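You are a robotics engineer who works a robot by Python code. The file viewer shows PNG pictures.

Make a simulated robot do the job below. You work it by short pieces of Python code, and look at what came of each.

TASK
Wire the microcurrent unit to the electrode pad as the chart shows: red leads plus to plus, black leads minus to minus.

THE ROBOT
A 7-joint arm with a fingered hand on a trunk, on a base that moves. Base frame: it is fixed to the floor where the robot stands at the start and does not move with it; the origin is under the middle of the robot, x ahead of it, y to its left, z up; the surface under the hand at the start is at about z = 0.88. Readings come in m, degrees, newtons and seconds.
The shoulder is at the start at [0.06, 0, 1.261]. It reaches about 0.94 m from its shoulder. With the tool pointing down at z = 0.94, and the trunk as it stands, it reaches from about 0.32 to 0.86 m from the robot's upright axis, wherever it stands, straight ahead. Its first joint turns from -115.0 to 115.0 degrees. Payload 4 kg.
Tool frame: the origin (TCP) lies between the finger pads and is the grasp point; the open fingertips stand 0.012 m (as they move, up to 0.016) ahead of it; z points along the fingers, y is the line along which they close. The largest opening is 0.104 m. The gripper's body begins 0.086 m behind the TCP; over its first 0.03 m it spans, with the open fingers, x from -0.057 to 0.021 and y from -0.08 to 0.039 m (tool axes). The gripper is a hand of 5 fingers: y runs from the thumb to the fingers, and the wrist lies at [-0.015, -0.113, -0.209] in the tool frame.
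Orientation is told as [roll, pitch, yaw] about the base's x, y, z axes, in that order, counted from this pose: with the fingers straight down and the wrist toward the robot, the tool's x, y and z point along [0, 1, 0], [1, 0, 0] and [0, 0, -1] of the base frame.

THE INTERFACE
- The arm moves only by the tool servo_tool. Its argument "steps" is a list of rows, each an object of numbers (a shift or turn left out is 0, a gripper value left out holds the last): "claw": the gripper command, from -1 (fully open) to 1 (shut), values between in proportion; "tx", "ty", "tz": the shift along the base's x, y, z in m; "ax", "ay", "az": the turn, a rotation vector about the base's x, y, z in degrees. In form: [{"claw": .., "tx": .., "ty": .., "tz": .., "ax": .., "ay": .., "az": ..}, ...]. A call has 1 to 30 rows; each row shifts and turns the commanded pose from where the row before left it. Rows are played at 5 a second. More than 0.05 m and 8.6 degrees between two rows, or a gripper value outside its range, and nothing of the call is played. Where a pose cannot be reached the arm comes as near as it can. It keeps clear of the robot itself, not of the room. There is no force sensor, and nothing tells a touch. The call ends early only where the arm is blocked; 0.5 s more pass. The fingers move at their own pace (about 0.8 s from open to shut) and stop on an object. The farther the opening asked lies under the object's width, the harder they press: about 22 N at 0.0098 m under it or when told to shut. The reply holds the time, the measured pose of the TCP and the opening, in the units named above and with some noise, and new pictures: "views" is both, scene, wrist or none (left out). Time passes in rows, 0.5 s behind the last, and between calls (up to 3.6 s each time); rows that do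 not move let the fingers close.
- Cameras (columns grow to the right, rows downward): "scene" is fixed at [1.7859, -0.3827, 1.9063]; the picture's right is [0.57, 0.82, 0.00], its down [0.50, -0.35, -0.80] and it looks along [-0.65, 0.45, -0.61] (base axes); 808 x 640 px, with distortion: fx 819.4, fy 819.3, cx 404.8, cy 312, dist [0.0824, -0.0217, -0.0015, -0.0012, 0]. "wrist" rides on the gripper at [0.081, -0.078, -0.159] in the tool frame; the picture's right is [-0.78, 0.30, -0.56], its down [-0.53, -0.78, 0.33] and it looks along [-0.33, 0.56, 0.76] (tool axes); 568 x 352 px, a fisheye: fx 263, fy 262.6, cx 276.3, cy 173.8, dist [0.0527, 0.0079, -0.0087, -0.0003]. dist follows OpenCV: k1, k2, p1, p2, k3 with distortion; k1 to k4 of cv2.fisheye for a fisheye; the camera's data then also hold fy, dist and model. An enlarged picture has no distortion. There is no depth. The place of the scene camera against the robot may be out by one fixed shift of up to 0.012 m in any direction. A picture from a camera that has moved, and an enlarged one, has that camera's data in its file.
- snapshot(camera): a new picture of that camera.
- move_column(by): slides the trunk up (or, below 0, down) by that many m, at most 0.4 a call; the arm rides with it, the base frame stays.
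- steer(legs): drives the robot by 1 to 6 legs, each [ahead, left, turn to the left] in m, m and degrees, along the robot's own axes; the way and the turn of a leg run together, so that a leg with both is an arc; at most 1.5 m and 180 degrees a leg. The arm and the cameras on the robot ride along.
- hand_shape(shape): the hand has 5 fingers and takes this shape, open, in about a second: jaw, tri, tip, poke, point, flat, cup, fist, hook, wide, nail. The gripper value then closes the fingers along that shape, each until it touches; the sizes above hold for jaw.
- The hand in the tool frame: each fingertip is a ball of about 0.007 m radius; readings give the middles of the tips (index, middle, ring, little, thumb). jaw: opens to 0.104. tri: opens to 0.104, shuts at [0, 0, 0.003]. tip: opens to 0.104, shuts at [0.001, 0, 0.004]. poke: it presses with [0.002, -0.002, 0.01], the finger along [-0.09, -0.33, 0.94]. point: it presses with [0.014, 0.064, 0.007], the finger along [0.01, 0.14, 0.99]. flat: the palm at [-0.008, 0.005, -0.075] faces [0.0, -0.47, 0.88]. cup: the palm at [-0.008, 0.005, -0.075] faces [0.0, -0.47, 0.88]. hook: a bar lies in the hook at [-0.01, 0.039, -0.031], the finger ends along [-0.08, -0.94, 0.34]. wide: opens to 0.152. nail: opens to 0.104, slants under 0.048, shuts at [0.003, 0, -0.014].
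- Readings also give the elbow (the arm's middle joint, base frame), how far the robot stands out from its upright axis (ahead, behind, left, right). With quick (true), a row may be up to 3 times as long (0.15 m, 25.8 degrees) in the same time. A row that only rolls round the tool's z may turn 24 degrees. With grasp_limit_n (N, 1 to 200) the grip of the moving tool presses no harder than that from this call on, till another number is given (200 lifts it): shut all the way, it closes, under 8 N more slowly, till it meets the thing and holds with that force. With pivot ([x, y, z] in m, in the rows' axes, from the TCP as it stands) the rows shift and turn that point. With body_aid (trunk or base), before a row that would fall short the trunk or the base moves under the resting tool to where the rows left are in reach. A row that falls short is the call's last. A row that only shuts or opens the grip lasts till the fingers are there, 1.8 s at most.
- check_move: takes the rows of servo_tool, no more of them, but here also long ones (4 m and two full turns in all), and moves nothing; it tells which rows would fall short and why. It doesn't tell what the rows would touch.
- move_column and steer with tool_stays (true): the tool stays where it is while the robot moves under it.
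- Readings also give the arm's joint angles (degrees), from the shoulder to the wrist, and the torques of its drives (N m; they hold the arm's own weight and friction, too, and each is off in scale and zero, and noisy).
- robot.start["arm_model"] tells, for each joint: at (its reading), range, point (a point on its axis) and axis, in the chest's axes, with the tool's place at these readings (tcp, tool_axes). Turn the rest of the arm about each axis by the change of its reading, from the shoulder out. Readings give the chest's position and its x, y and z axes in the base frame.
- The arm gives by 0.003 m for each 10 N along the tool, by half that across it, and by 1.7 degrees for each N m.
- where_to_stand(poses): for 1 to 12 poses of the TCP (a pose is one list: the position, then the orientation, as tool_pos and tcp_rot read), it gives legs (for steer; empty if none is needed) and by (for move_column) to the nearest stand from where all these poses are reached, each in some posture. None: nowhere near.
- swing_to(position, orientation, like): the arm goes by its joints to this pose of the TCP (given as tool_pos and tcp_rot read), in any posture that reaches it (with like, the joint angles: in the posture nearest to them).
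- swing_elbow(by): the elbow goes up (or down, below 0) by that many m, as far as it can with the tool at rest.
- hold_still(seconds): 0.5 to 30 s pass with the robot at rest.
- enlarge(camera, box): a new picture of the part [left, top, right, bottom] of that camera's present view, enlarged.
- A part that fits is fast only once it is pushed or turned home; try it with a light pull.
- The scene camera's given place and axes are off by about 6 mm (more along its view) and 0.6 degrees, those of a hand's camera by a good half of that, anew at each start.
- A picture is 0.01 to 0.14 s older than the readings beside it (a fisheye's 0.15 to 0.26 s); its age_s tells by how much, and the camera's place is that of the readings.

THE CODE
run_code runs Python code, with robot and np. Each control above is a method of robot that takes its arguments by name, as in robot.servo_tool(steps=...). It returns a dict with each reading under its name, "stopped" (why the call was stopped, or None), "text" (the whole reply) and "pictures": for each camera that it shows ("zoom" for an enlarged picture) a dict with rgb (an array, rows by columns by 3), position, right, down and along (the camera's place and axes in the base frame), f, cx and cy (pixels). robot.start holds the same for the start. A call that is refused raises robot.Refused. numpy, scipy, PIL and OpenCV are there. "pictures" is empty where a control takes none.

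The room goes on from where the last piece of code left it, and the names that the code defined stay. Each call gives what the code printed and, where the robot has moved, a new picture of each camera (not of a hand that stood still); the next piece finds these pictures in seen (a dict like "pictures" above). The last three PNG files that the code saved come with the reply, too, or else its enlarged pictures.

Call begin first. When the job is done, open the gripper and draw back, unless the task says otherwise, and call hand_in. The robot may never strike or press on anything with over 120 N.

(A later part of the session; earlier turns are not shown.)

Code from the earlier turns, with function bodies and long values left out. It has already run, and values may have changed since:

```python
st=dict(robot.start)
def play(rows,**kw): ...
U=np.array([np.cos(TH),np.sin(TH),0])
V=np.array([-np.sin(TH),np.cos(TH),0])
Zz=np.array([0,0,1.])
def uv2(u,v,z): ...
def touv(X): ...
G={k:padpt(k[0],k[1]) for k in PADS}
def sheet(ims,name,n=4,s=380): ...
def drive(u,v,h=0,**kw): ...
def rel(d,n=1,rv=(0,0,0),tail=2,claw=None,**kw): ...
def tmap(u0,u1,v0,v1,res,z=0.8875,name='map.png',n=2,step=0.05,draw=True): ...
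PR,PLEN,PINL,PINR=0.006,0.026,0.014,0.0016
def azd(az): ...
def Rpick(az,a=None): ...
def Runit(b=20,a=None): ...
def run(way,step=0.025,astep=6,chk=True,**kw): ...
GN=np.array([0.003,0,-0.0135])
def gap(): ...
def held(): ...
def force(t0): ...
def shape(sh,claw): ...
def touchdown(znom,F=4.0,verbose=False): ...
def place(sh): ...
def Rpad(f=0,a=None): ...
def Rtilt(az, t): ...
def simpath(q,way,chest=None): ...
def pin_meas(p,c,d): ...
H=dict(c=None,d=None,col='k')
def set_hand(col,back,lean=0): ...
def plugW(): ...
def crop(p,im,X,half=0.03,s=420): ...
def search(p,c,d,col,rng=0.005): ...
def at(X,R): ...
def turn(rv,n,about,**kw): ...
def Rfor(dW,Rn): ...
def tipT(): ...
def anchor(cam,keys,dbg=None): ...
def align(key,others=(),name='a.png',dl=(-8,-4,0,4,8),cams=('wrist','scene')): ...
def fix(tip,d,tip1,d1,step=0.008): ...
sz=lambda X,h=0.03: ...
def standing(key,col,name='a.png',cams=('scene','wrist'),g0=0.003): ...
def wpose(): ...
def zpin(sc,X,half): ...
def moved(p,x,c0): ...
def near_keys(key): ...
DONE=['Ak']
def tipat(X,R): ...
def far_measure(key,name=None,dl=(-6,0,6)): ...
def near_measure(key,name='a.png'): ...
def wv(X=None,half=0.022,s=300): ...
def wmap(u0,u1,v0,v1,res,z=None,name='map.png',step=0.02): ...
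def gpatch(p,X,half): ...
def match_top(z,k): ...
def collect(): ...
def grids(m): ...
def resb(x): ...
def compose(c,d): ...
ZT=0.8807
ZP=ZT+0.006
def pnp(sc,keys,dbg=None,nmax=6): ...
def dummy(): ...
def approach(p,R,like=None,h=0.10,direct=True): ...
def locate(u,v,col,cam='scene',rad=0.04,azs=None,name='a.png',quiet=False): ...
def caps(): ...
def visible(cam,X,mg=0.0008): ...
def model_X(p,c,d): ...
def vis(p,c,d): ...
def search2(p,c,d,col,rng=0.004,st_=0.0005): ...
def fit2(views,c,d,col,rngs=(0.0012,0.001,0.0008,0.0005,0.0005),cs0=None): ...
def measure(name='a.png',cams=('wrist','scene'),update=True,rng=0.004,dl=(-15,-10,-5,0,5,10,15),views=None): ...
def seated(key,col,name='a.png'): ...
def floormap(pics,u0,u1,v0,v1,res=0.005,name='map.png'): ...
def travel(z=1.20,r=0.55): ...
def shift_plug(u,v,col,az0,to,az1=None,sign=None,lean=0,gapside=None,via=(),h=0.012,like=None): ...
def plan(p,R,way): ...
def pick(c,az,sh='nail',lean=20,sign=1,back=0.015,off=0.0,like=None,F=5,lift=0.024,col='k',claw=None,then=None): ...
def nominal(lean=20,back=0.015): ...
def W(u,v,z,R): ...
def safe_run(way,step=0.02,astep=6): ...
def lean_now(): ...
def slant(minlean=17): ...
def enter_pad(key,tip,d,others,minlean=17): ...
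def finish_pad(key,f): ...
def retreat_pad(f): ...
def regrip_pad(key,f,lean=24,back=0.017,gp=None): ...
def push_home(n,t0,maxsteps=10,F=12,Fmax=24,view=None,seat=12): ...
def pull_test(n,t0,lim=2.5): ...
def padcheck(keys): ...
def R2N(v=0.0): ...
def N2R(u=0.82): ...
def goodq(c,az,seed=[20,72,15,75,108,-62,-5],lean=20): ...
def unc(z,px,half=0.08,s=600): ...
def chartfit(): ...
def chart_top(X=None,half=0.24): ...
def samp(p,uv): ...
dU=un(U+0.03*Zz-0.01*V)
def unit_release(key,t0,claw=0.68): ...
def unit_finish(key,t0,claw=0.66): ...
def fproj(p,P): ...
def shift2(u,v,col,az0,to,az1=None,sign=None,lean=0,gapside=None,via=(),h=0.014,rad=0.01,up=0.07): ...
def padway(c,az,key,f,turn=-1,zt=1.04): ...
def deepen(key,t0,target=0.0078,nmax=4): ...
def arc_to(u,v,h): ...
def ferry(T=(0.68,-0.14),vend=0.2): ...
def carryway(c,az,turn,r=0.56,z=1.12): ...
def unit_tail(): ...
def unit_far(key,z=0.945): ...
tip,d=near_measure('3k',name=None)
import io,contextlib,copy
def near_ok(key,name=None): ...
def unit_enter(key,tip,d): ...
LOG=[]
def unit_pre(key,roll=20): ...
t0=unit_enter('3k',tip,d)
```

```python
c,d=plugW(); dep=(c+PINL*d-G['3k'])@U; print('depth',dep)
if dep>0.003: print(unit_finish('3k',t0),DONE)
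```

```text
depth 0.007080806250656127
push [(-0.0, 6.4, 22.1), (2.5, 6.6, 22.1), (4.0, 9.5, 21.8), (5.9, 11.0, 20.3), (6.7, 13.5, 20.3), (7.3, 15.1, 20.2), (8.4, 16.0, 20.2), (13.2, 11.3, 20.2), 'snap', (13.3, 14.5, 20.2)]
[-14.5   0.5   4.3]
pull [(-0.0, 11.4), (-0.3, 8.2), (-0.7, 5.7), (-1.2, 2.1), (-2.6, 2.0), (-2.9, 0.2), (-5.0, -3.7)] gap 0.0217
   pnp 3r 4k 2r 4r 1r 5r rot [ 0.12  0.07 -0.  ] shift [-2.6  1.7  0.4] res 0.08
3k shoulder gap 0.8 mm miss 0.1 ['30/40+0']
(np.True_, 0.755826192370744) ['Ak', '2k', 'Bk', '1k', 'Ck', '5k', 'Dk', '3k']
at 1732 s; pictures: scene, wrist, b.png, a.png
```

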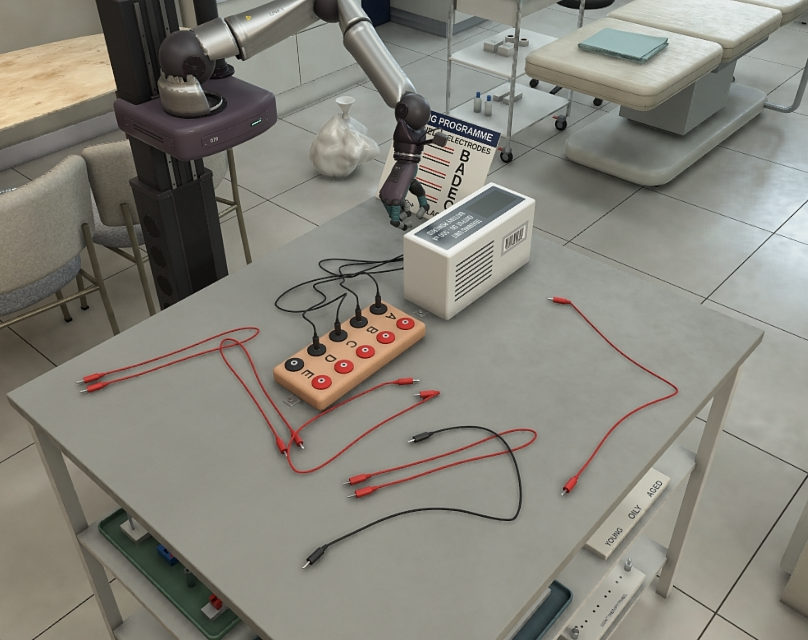

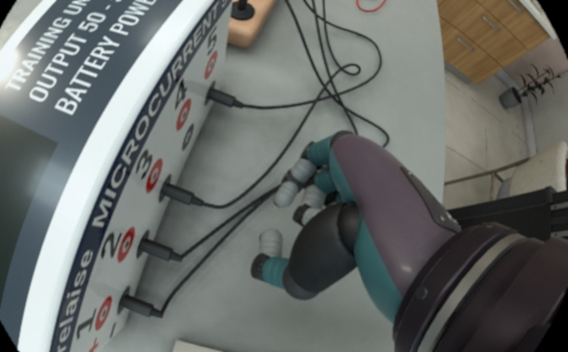

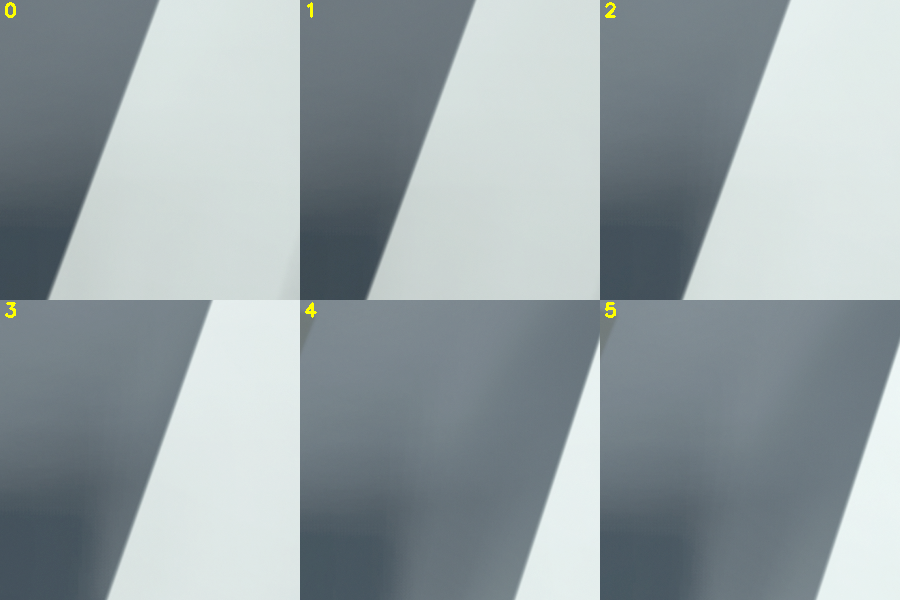

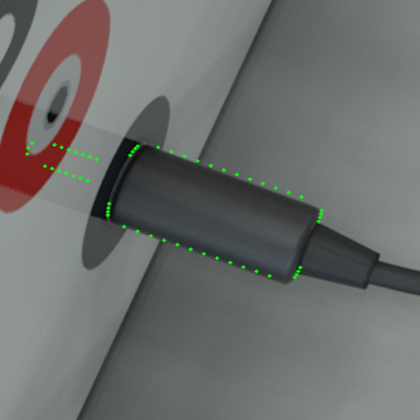

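```python
rel(0.12*Zz-0.03*U,4)
def N2R(u=0.92):
    travel(r=0.5); drive(0.06,-0.80,90); drive(u,-0.79,90); drive(u,-0.765,90)
N2R(0.88)
c1,az1,s1=locate(1.07,-0.335,'k',rad=0.015,azs=np.arange(-120,-60,6),name=None)
Rp=Rpad(25,20); nominal(); Rk=Rpick(az1,20)
way=[W(1.07,-0.335,0.98,Rk),W(1.0,-0.32,1.03,Rpick(-135,20)),W(0.82,-0.28,1.02,Rpick(-175,20)),W(0.61,-0.24,0.99,Rpick(-180,20)),W(0.68,-0.2,1.04,Rpick(-240,20)),W(0.72,-0.18,1.04,Rpick(-285,20)),W(0.745,-0.14,1.04,Rpad(70,20)),W(0.755,-0.11,1.02,Rpad(45,20)),(tipat(G['Ek']+0.03*Zz,Rp),Rp)]
ok=s1>0.9 and pick(c1,az1,then=way)
if ok: ok=safe_run(way)
if ok: tip,d=align('Ek',['Er','Dr'],dl=(-15,-10,-5,0,5,10,15))
```

```text
t 1739.4 uvz [0.5918 0.1998 1.1998] rot [0.0, -0.2, 13.6] open 0.0179 q [-1.8, 5.0, -4.6, 117.7, 6.3, 20.2, -8.0]
base [ 0.063 -0.802 88.3  ] out [0.559, 0.276, 0.276, 0.276]
base [ 0.881 -0.777 91.3  ] out [0.559, 0.276, 0.276, 0.276]
base [ 0.878 -0.767 89.9  ] out [0.559, 0.276, 0.276, 0.276]
scene plug mid [ 1.071 -0.337] az -88.0 score 1.28 err 0.12
plan 24 [  47.   78.   25.   68.   -5.   74. -116.] [ -36.   70.  -13.   82.   72.  -52. -100.] 28 0.0 1.36
plan -35 [  14.   81.  -35.   68. -127.  -88.   33.] [-71. 107. -78.  82.  29.  11.   2.] 18 0.0 1.0
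t 1758.0 uvz [ 1.0704 -0.3368  1.1795] rot [20.1, -0.1, -164.5] open 0.0179 q [50.6, 44.1, 29.3, 73.0, 5.7, 99.9, -108.7]
t 1759.9 uvz [ 1.0714 -0.3381  0.9742] rot [20.3, 0.0, -164.5] open 0.0179 q [48.3, 64.2, 24.7, 74.8, -0.6, 79.5, -114.6]
t 1761.8 uvz [ 1.0703 -0.3115  0.9188] rot [19.6, 0.0, -164.5] open 0.0215 q [45.2, 73.1, 24.0, 66.5, -1.5, 78.1, -115.0]
scene plug mid [ 1.071 -0.337] az -88.0 score 1.28 err 0.11
wrist plug mid [ 1.0714 -0.3373] az -88.3 score 1.24 err 0.16
t 1763.3 uvz [ 1.0702 -0.3377  0.8876] rot [20.1, 0.3, -164.6] open 0.0215 q [46.6, 74.9, 22.8, 69.7, -2.6, 73.9, -116.6]
touch [(0.8755, np.float64(0.3)), (0.8754, np.float64(-0.5)), (0.873, np.float64(2.4)), (0.8729, np.float64(4.9))]
gap 0.024 0.0232 open 0.0075
t 1793.9 uvz [ 0.7707 -0.0827  0.9801] rot [-69.9, 0.2, 128.7] open 0.0066 q [-28.7, 69.3, -1.4, 82.0, 65.4, -58.2, -104.0]
front [20.6 -1.  -6.9] lean 10.4 side 1.0 back 18.5 off [-0.6  0.4  3.2] skew 1.4 ['24/30+6', '27/27+7'] gap 0.0222
   tip-socket uvz mm [-5.2  1.2 28. ] axis [-0.159 -0.059 -0.986] skew 0.1 [('Ek', array([-0.6,  0.7,  1.6])), ('Ek', array([-0.1,  0. ,  0.1]))]
at 1794 s; pictures: scene, wrist, w.png, a.png
```

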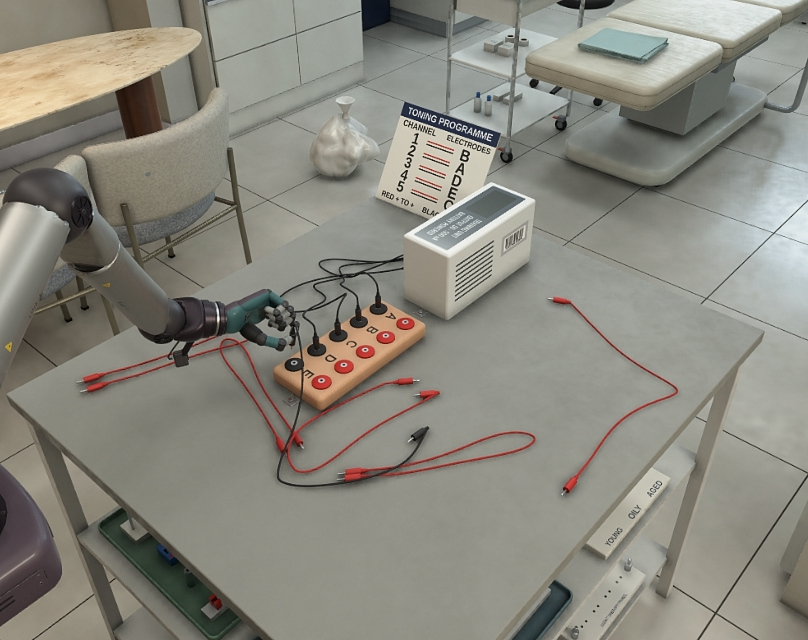

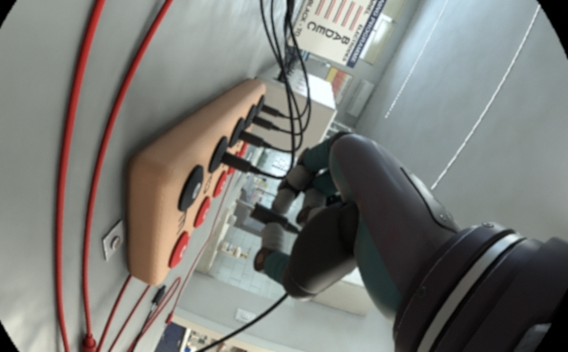

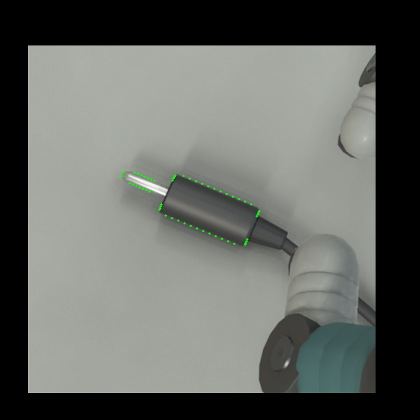

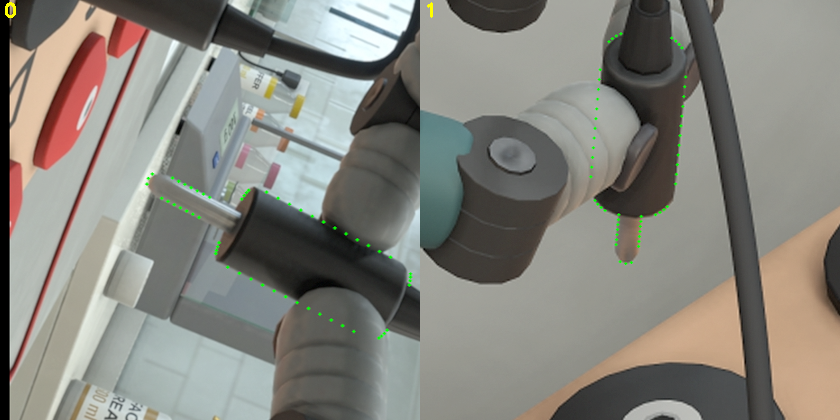

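```python
def pad_all(key,f,tip,d,others):
    t0=enter_pad(key,tip,d,others)
    if t0 is None: return False
    gp=deepen(key,t0)
    if gp>0.009: print('shallow'); return False
    if not regrip_pad(key,f): print('regrip failed'); return False
    ok=finish_pad(key,f); print('finished',ok)
    if ok and key not in DONE: DONE.append(key)
    return ok
ok=pad_all('Ek',25,tip,d,['Er','Dr'])
```

```text
front [19.3 -0.6 -7.6] lean 11.0 side 1.1 back 17.2 off [-0.5  0.7  2.6] skew 1.2 ['22/29+2', '23/30+4'] gap 0.0222
   tip-socket uvz mm [1.8 0.4 8.5] axis [-0.096 -0.045 -0.994] skew 1.3 [(None, None), ('Ek', array([-0.1,  0. ,  0.1]))]
front [21.4  0.2 -8.2] lean 10.4 side 3.8 back 19.1 off [-0.4  0.6  1.9] skew 0.0 ['26/27+1', '20/30+4'] gap 0.0227
   tip-socket uvz mm [-0.7  1.1  2.3] axis [-0.127 -0.009 -0.992] skew 0.0 [(None, None), ('Er', array([-0.,  0.,  0.]))]
[ 0.1 -0.7  0.9] 0.022699999999999998
[0.3 0.1 1.5] 0.022699999999999998
[-0.  -1.   3.4] 0.0222
[-0.1 -0.3  3.7] 0.021900000000000003
Ek shoulder gap mm [10.1] axis [-0.027  0.032 -0.999] ['20/31+0']
[ 0.1 -0.9  3.1] 0.021900000000000003
Ek shoulder gap mm [8.7] axis [ 0.018  0.031 -0.999] ['22/31+0']
[-0.1 -0.6  3.6] 0.021900000000000003
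Ek shoulder gap mm [6.9] axis [-0.007  0.029 -1.   ] ['20/30+0']
Ek shoulder gap mm [6.7] axis [-0.039  0.029 -0.999] ['30/34+0']
front [21.2 -2.  -9.2] lean 21.6 side 0.4 back 18.6 off [ 0.9  0.7 -2.3] skew 0.4 ['30/33+0', '25/28+0'] gap 0.0218
front [18.7 -1.7 -6.3] lean 21.6 side -0.5 back 17.3 off [-0.4  0.6  1.1] skew 0.3 ['23/33+0', '26/28+0'] gap 0.0221
   straighten [-1.  -0.6  0. ]
push [(0.2, 7.4, 20.9), (-0.1, 8.8, 20.8), (2.2, 10.8, 20.6), (2.7, 14.3, 20.6), (7.1, 9.9, 20.6), 'snap', (7.6, 14.4, 20.6)]
pull [(0.1, 13.7), (-0.6, 9.9), (-1.1, 6.3), (-2.8, 3.8), (-1.9, -0.1), (-2.4, -2.7)] gap 0.0212
Ek shoulder gap mm [-0.2] axis [-0.031  0.041 -0.999] ['25/31+6']
finished True
at 1821 s; pictures: scene, wrist, a.png, b.png
```

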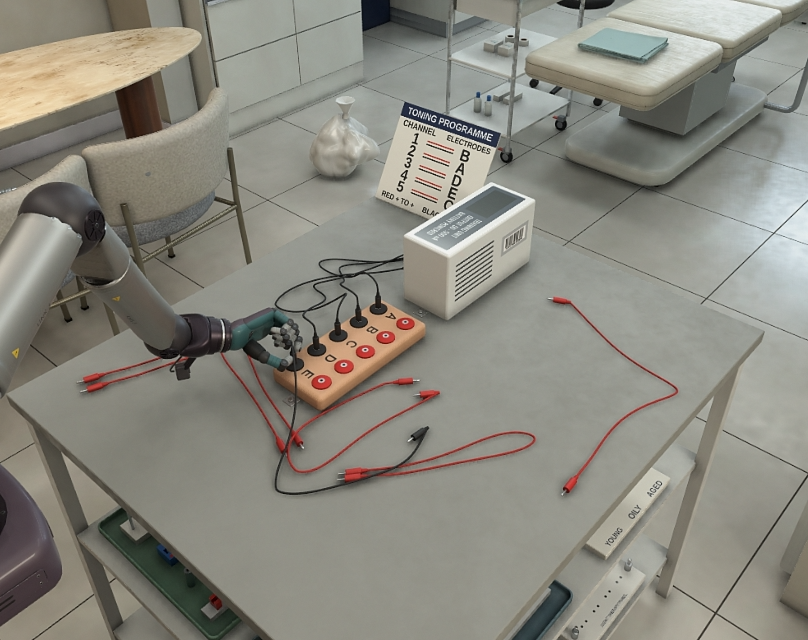

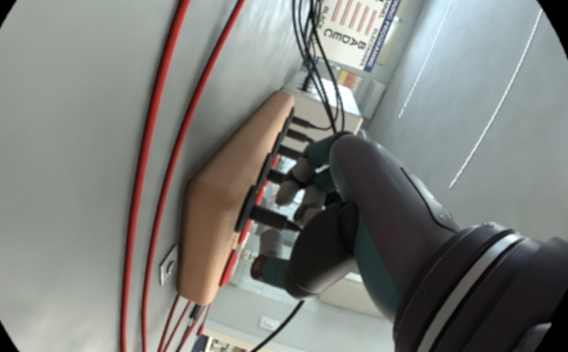

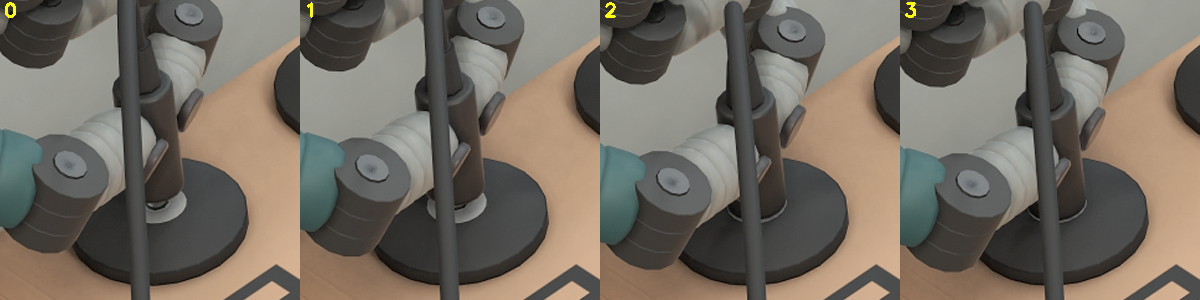

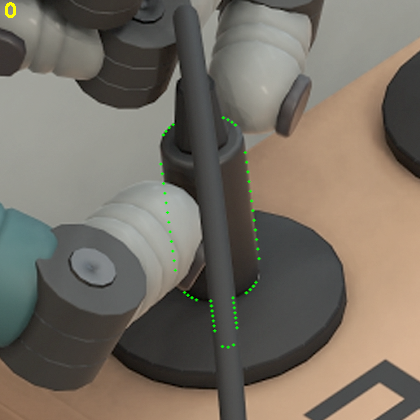

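```python
retreat_pad(25); rel(0.08*Zz,3)
padcheck(['Dk','Ek'])
travel(r=0.42)
tmap(0.8,1.36,-0.40,0.15,0.0007,n=2)
```

```text
Dk shoulder gap mm [0.1] axis [-0.028  0.027 -0.999] ['35/40+1']
Ek shoulder gap mm [-0.2] axis [-0.031  0.021 -0.999] ['35/40+6']
t 1829.7 uvz [ 0.8792 -0.3481  1.2   ] rot [0.2, 0.1, 103.4] open 0.0203 q [1.2, -8.2, -2.5, 130.5, 5.7, 20.9, -8.4]
at 1830 s; pictures: scene, wrist, c.png, map.png
```

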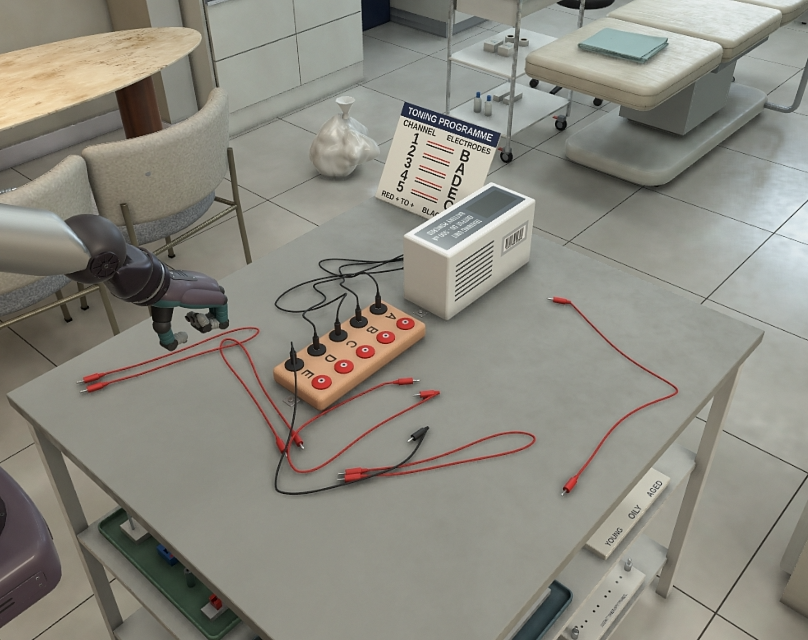

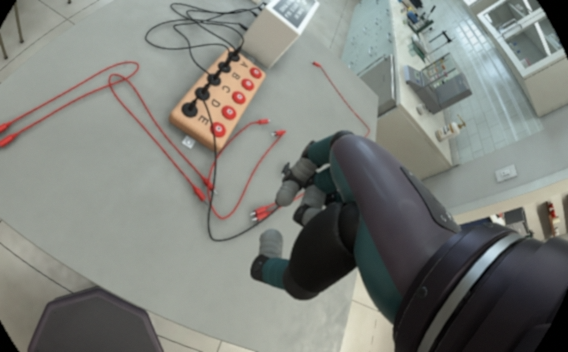

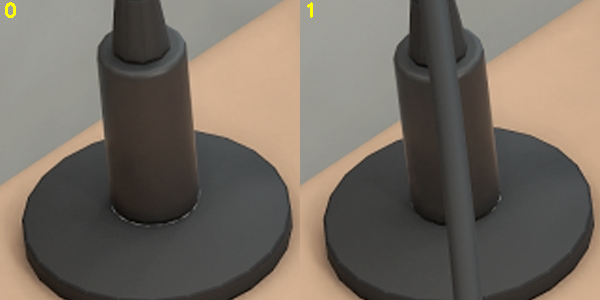

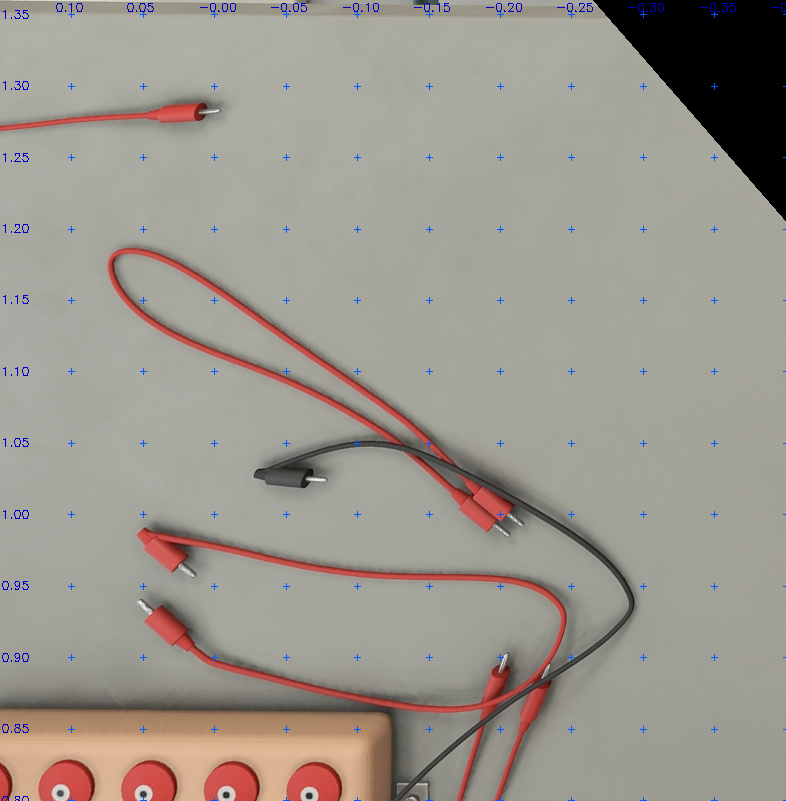

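```python
def tip_to(u,v,R,z=None):
    f=np.array(st['fingertips']); gq=(f[0]+f[4])/2; return uv2(u,v,z)-R@gq
def sweep(pts,azt,F=1.5,hover=0.0012):
    """closed fingertips skim the table along pts (u,v)"""
    R=Rpick(azt,0); p=uv2(pts[0][0],pts[0][1],0.8915)
    if not approach(p,R): return False
    shape('tip',0.8); play([{'claw':1.0},{},{}],grasp_limit_n=8)
    p=tip_to(*pts[0],R,ZT+0.007)
    run([(p+0.02*Zz,R)],step=0.03); ims=[sz(uv2(*pts[0],ZP),0.05)]
    touchdown(p[2],F=F); z=st['tool_pos'][2]+hover; rel((hover+0.0008)*Zz,1,tail=1)
    way=[]
    for q in pts[1:]:
        pq=tip_to(*q,R,0); pq[2]=z; way.append((pq,R))
    run(way,step=0.008,chk=False); rel(0.06*Zz,3); return True
c1,az1,s1=locate(1.026,-0.053,'k',rad=0.012,azs=np.arange(-120,-70,5),name=None)
E=touv(c1-0.036*azd(az1))[:2]; print(E)
pts=[tuple(E+0.046*np.array([np.cos(np.radians(a)),np.sin(np.radians(a))])) for a in (az1+16,az1,az1-15)]+[tuple(E+0.041*np.array([np.cos(np.radians(a)),np.sin(np.radians(a))])) for a in (az1-30,az1-45,az1-60)]
print(np.round(pts,3))
drive(1.0,-0.76,90)
sweep(pts,180)
rel(0.1*Zz-0.08*V-0.08*U,4)
c1,az1,s1=locate(1.01,-0.04,'k',rad=0.025,azs=np.arange(-220,-90,6),name='a.png')
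```

```text
scene plug mid [ 1.0267 -0.0517] az -96.2 score 1.19 err 0.06
[ 1.0292 -0.0288]
[[ 1.037 -0.074]
 [ 1.024 -0.075]
 [ 1.013 -0.072]
 [ 1.005 -0.062]
 [ 0.997 -0.054]
 [ 0.992 -0.045]]
base [ 0.995 -0.759 89.5  ] out [0.48, 0.276, 0.276, 0.276]
t 1834.8 uvz [ 1.0373 -0.073   0.991 ] rot [0.1, 0.0, 103.6] open 0.0203 q [8.9, 53.2, 4.5, 84.8, 12.1, 5.5, -19.5]
t 1841.4 uvz [ 1.0361 -0.0742  0.9085] rot [0.1, 0.0, 103.6] open 0.0 q [10.6, 63.8, 7.1, 81.6, 10.6, -1.8, -20.7]
touch [(0.8948, np.float64(-0.6)), (0.8947, np.float64(-1.0)), (0.8928, np.float64(-0.6)), (0.8921, np.float64(2.6))]
t 1848.5 uvz [ 0.9925 -0.0441  0.8928] rot [0.1, 0.0, 103.6] open 0.0 q [1.5, 68.3, 1.0, 73.7, 14.8, 1.1, -16.6]
scene plug mid [ 1.0082 -0.0271] az -185.0 score 1.26 err 0.11
at 1851 s; pictures: scene, wrist, a.png
```

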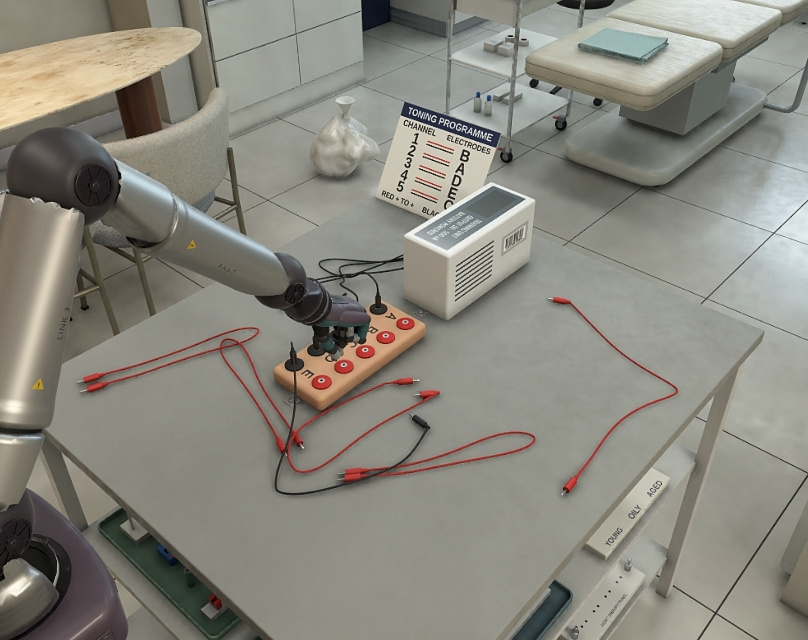

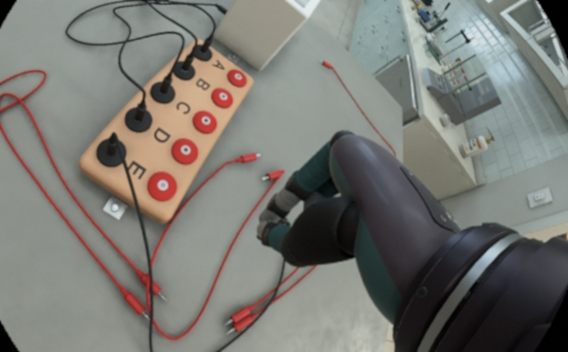

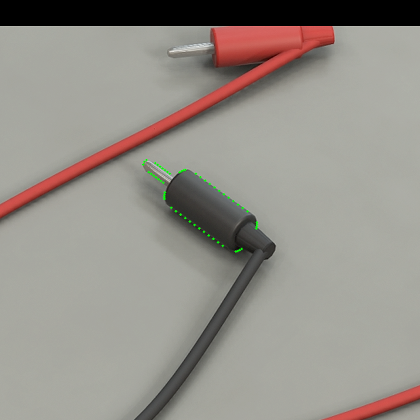

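```python
def pick_ferry(c,az,turn,col,lean=25,T=(0.68,-0.14),vend=0.2,r=0.56,z=1.12,back=0.015):
    way=carryway(c,az,turn,r,z); Rk=Rpick(az,lean)
    ql=plan(c-back*azd(az)-Rk@GN,Rk,way+unit_tail())
    ok=ql is not None and pick(c,az,like=ql,col=col,lean=lean,back=back)
    if ok: ok=safe_run(way)
    if not ok: return False
    print(simpath(np.array(st['joint angles']),unit_tail()))
    return ferry(T,vend)
ok=pick_ferry(c1,az1,-1,'k')
if ok and unit_far('4k'): print(lean_now())
```

```text
plan 25 [  8.  77.  -4.  65. -87. -26. 102.] [-55.  81. -48.  70.  15.  46. 126.] 43 0.0 1.31
plan 24 [ 17.  77.  12.  65.  76.  17. -75.] [-16.  72.  23.  70. 109. -65. -12.] 43 0.0 1.36
t 1856.7 uvz [ 1.0065 -0.0267  1.1807] rot [25.2, 0.0, 98.5] open 0.0 q [-12.9, 49.2, -41.4, 71.1, -102.5, -51.2, 141.5]
t 1858.9 uvz [ 1.0083 -0.0276  0.9719] rot [24.4, 0.2, 98.5] open 0.0 q [-6.2, 67.3, -28.1, 72.1, -82.0, -39.0, 115.1]
t 1863.1 uvz [ 1.0327 -0.0305  0.9194] rot [25.3, 0.1, 98.6] open 0.0222 q [-1.8, 73.9, -26.0, 68.1, -77.8, -39.8, 109.2]
scene plug mid [ 1.0002 -0.032 ] az -196.0 score 0.83 err 0.03
wrist plug mid [ 1.0089 -0.029 ] az -184.0 score 1.16 err 0.07
t 1864.6 uvz [ 1.0073 -0.0269  0.8886] rot [25.0, -0.2, 99.3] open 0.0222 q [-3.3, 77.3, -24.0, 66.3, -74.4, -37.0, 106.1]
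touch [(0.8744, np.float64(-0.6)), (0.8732, np.float64(1.2)), (0.8727, np.float64(3.3)), (0.8732, np.float64(6.6))]
gap 0.0235 0.0229 open 0.0066
t 1877.7 uvz [ 1.0001 -0.1971  1.108 ] rot [20.2, -0.2, 13.2] open 0.0066 q [-32.8, 33.3, -22.4, 103.8, -42.6, 45.4, 142.3]
(array([-54.,  79., -45.,  70.,  10.,  46., 129.]), 30, np.float64(0.0), np.float64(1.32))
[ 0.79 -0.8  98.7 ] [ 0.7  -0.25  1.11] 0.0229 None
[ 0.52 -0.8  76.1 ] [ 0.65 -0.26  1.11] 0.0229 None
[ 0.26 -0.8  57.6 ] [ 0.56 -0.33  1.11] 0.0229 None
[ 0.09 -0.65 40.8 ] [ 0.51 -0.28  1.11] 0.0229 None
[ 0.05 -0.42 24.  ] [ 0.56 -0.19  1.11] 0.0229 None
[ 0.07 -0.12 -2.2 ] [ 0.63 -0.14  1.11] 0.0229 None
[0.09 0.21 0.5 ] [0.65 0.21 1.11] 0.0229 None
t 1898.3 uvz [0.5883 0.3238 0.9349] rot [20.0, 19.9, -76.7] open 0.0066 q [-43.3, 51.0, -23.0, 111.7, -23.2, 15.4, 151.4]
front [16.6 -3.9 -5.9] lean 24.7 side -3.9 back 15.7 off [-0.6 -1.1  1.1] skew 1.6 ['24/32+7', '27/31+7'] gap 0.0229
   pnp 4k 4r 3r 5r 2r rot [-0.03  0.03  0.  ] shift [-2.3 -0.4 -0.1] res 0.06
   dist 189.3 skew 0.3 front [16.5 -3.7 -5.5]
[0.6136 0.3244 0.9454] [ 0.9946  0.0884 -0.0546]
24.748239711797897
at 1898 s; pictures: scene, wrist, w.png, c.png
```

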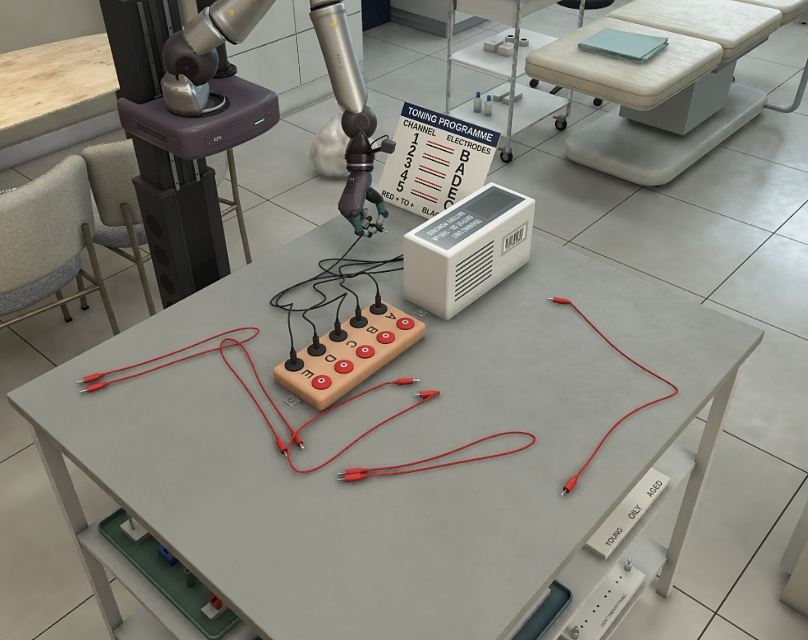

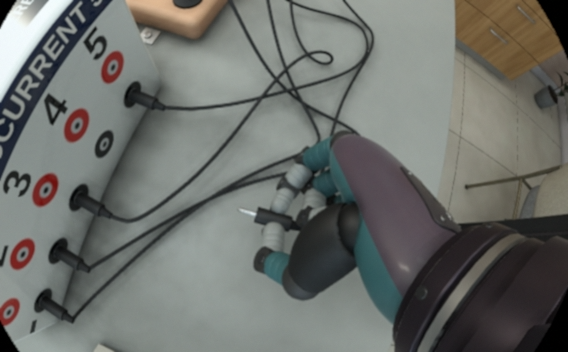

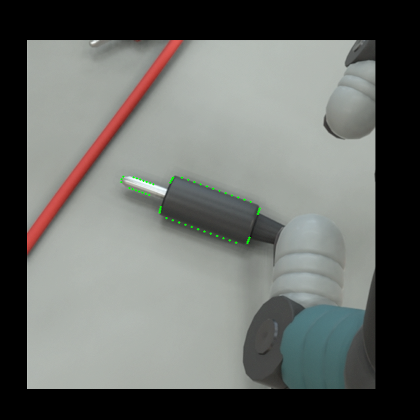

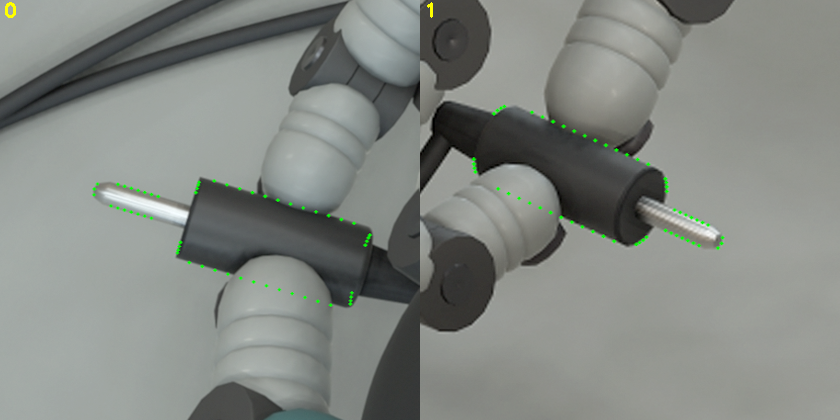

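```python
tip,d=unit_pre('4k',roll=1)
t0=unit_enter('4k',tip,d)
c,d=plugW(); print('depth',(c+PINL*d-G['4k'])@U)
```

```text
t 1902.3 uvz [0.6732 0.3165 0.9088] rot [26.4, 1.5, -81.1] open 0.0066 q [-53.7, 71.6, -36.7, 88.7, -13.5, 33.9, 153.4]
   pnp 4k 4r 3r 5r 2r rot [0.04 0.04 0.03] shift [-1.4 -0.4 -0.2] res 0.02
   tip-socket uvz mm [-48.8  -1.4  -1.2] axis [ 1.    -0.004  0.026] ['29/32+7'] gap 0.0229
   pnp 4k 4r 3r 5r 2r rot [ 0.05  0.11 -0.02] shift [-2.4  0.8 -0.8] res 0.02
   tip-socket uvz mm [-38.3   0.8   1.6] axis [ 1.    -0.005  0.024] ['26/31+7'] gap 0.0229
   pnp 4k 4r 3r 5r rot [ 0.04 -0.01  0.07] shift [-0.9  1.4  0.2] res 0.05
   tip-socket uvz mm [-34.7   0.2  -0.2] axis [ 1.    -0.005  0.028] ['31/32+7'] gap 0.0229
   pnp 4k 4r 3r 5r rot [0.08 0.05 0.02] shift [-0.9 -0.3  0.9] res 0.03
   tip-socket uvz mm [-30.3   0.1  -0.3] axis [ 1.    -0.001  0.027] ['31/33+7'] gap 0.0229
   pnp 4k 4r 3r 5r rot [0.07 0.04 0.01] shift [-2.1  0.  -1.4] res 0.02
   tip-socket uvz mm [-25.2  -0.4  -0.3] axis [1.    0.005 0.023] ['28/31+7'] gap 0.0229
   pnp 4k 4r 3r 5r rot [ 0.08  0.01 -0.02] shift [-1.8  0.4  0.6] res 0.03
   tip-socket uvz mm [-19.5   0.9   0.7] axis [1.    0.004 0.023] ['30/31+7'] gap 0.0229
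[(-1.5, [-1.5, 0.8, 2.0], 21.9), (0.0, [-1.3, 0.7, 1.7], 21.9), (1.5, [-1.7, 0.9, 1.7], 22.3), (3.0, [-2.6, 0.9, 1.7], 22.3), (4.5, [-4.4, 1.0, 2.4], 21.8)]
depth 0.005740882620918254
at 1911 s; pictures: scene, wrist, b.png, a.png
```

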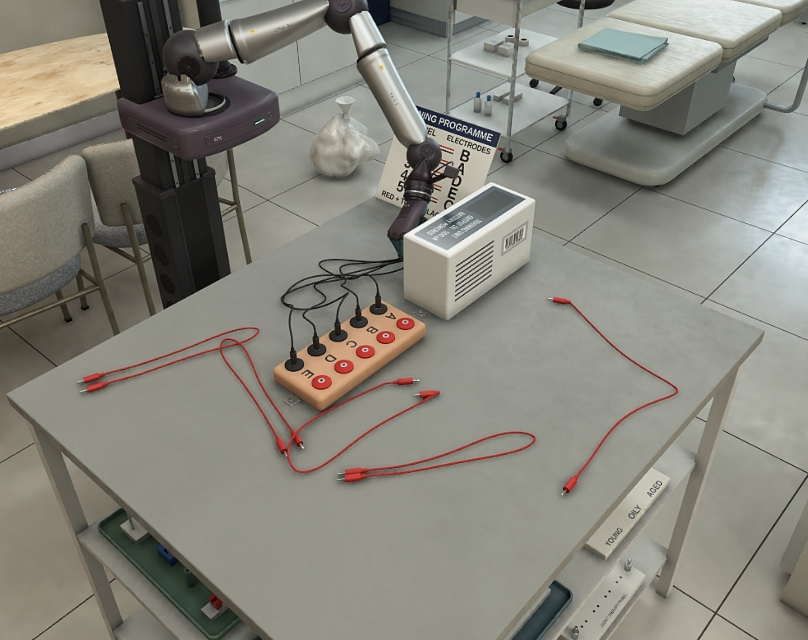

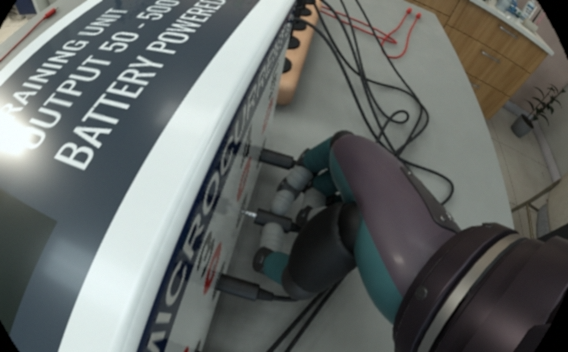

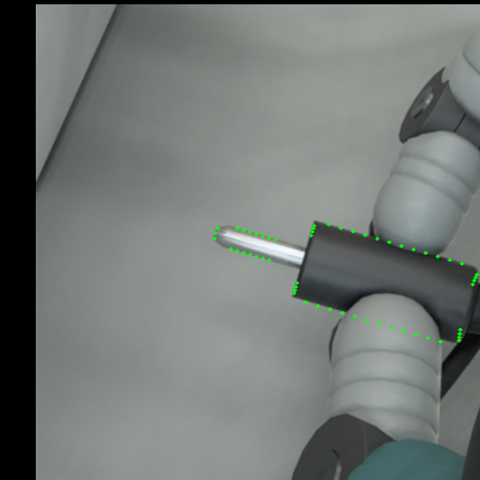

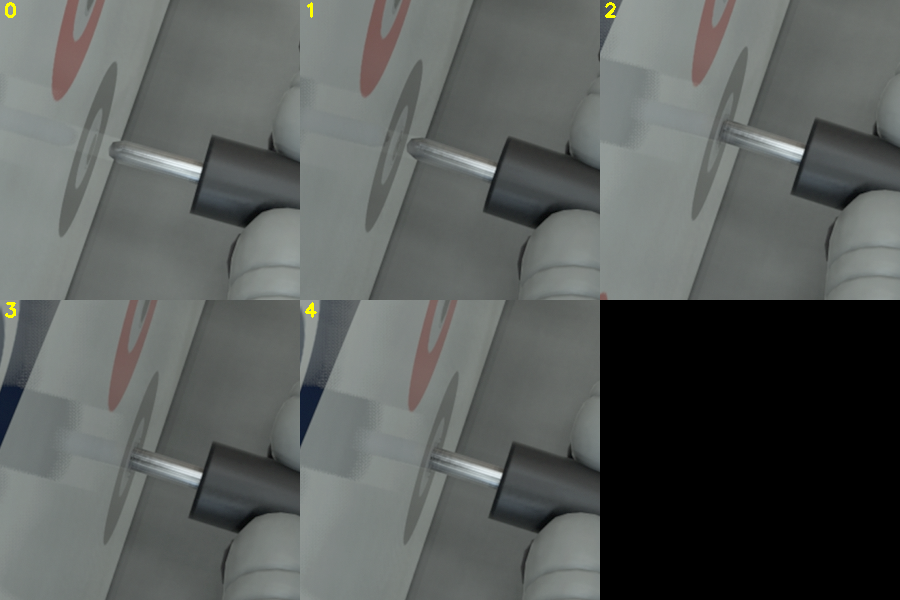

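```python
print(unit_finish('4k',t0,claw=0.68),DONE)
```

```text
push [(-0.2, 4.5, 21.5), (2.1, 5.2, 21.5), (3.0, 7.4, 20.8), (5.5, 8.9, 20.1), (6.6, 11.1, 20.3), (8.7, 8.2, 20.8), 'snap', (10.7, 8.9, 20.8), (10.5, 10.2, 20.8), (11.0, 13.2, 21.3), (10.8, 15.6, 20.9)]
[-15.6   3.2   5.5]
pull [(0.0, 12.2), (-0.1, 8.8), (-0.5, 5.8), (-0.8, 2.4), (-1.2, 0.0), (-1.7, -2.8)] gap 0.021
   pnp 4r 3r 5r 2r rot [0.12 0.03 0.06] shift [-1.5  1.9 -0.5] res 0.05
4k shoulder gap 0.3 mm miss 0.1 ['31/40+0']
(np.True_, 0.3042323235917883) ['Ak', '2k', 'Bk', '1k', 'Ck', '5k', 'Dk', '3k', 'Ek', '4k']
at 1927 s; pictures: scene, wrist, b.png, a.png
```

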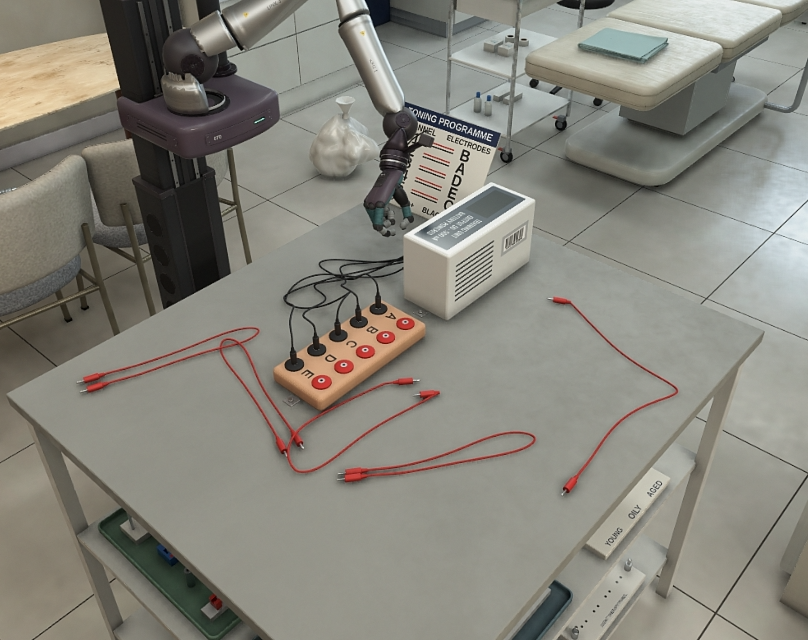

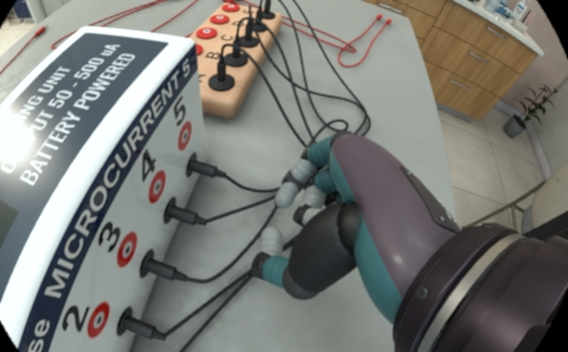

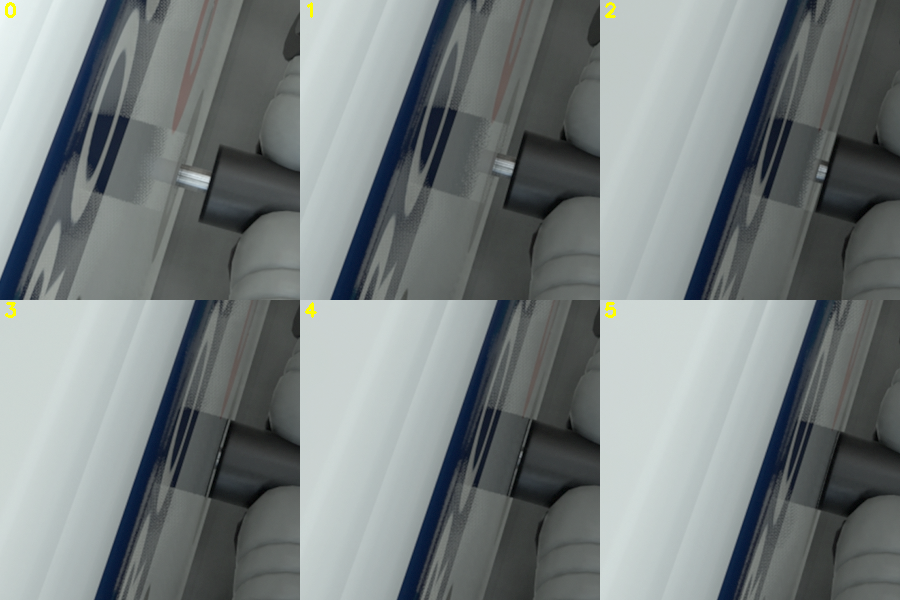

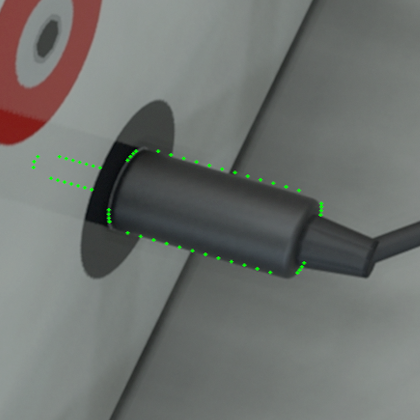

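```python
def graze(keys,vc=0.37,zc=1.14,du=-0.004,name='a.png',move=True,roll=10):
    if move:
        R=Runit(roll,12); cam=R@np.array([0.081,-0.078,-0.159]); p=uv2(G['3k']@U+du,vc,zc)-cam
        if not run([(p-0.03*U+0.01*Zz,R),(p,R)],step=0.02): return
    sc=wpose(); print('cam',touv(sc['position']).round(4)); ims=[]
    for k in keys:
        X=G[k]-0.003*U; z=zpin(sc,X,0.02); ims.append(crop(z,z['rgb'],X,0.012,300))
    sheet(ims,name,n=5,s=300)
graze(['1k','2k','3k','4k','5k'],du=-0.006)
```

```text
t 1928.6 uvz [0.6923 0.3225 0.9571] rot [12.0, 9.9, -76.8] open 0.0167 q [-37.6, 59.1, -24.5, 83.5, -12.1, 42.9, 128.5]
cam [0.7387 0.3708 1.148 ]
at 1929 s; pictures: scene, wrist, a.png
```

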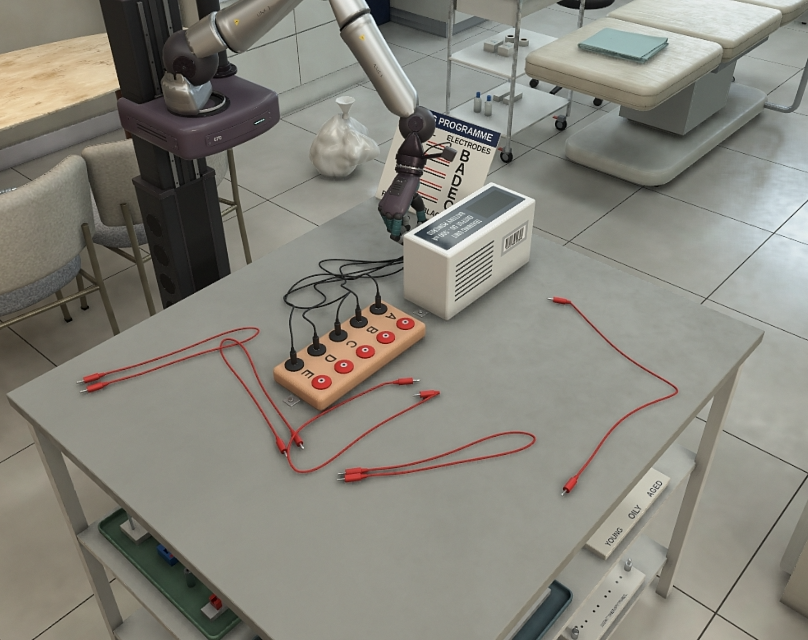

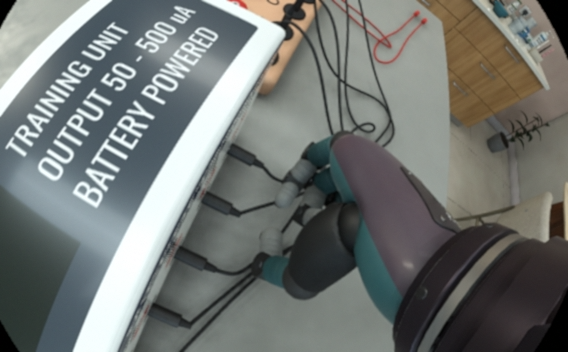

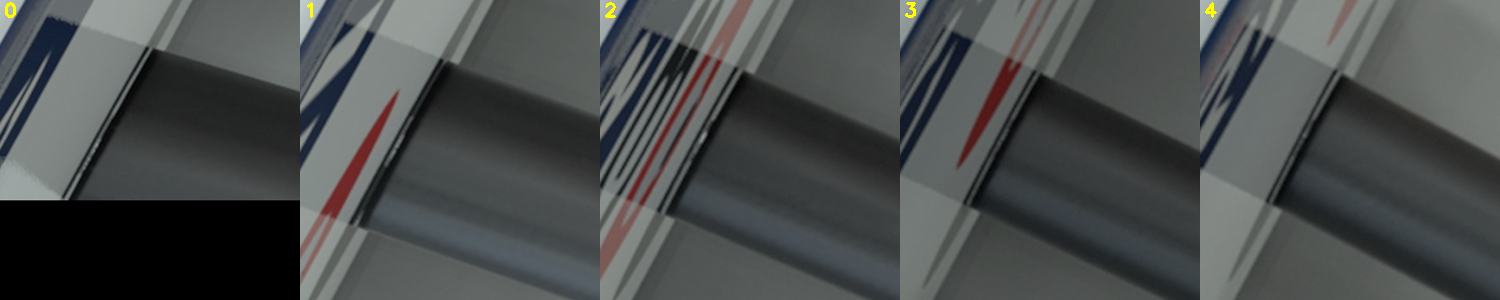

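```python
rel(0.10*Zz-0.05*U,4)
N2R(0.92)
tmap(0.84,1.2,-0.36,0.1,0.0005,n=2,step=0.02)
ca,aza,sa=locate(1.011,-0.196,'r',rad=0.006,azs=np.arange(-160,-110,5),name='a.png')
cb,azb,sb=locate(1.0,-0.185,'r',rad=0.006,azs=np.arange(-160,-110,5),name='b.png')
```

```text
t 1935.2 uvz [0.5903 0.2143 1.1995] rot [-0.1, 0.1, 14.1] open 0.0167 q [-2.2, 4.8, -4.5, 117.8, 5.5, 20.5, -7.2]
base [ 0.055 -0.814 91.   ] out [0.557, 0.276, 0.276, 0.276]
base [ 0.929 -0.795 90.3  ] out [0.557, 0.276, 0.276, 0.276]
base [ 0.924 -0.761 90.8  ] out [0.558, 0.276, 0.276, 0.276]
scene plug mid [ 1.009  -0.1948] az -129.0 score 1.26 err 0.07
scene plug mid [ 1.0014 -0.1853] az -129.4 score 0.93 err 0.04
at 1950 s; pictures: scene, wrist, map.png, a.png, b.png
```

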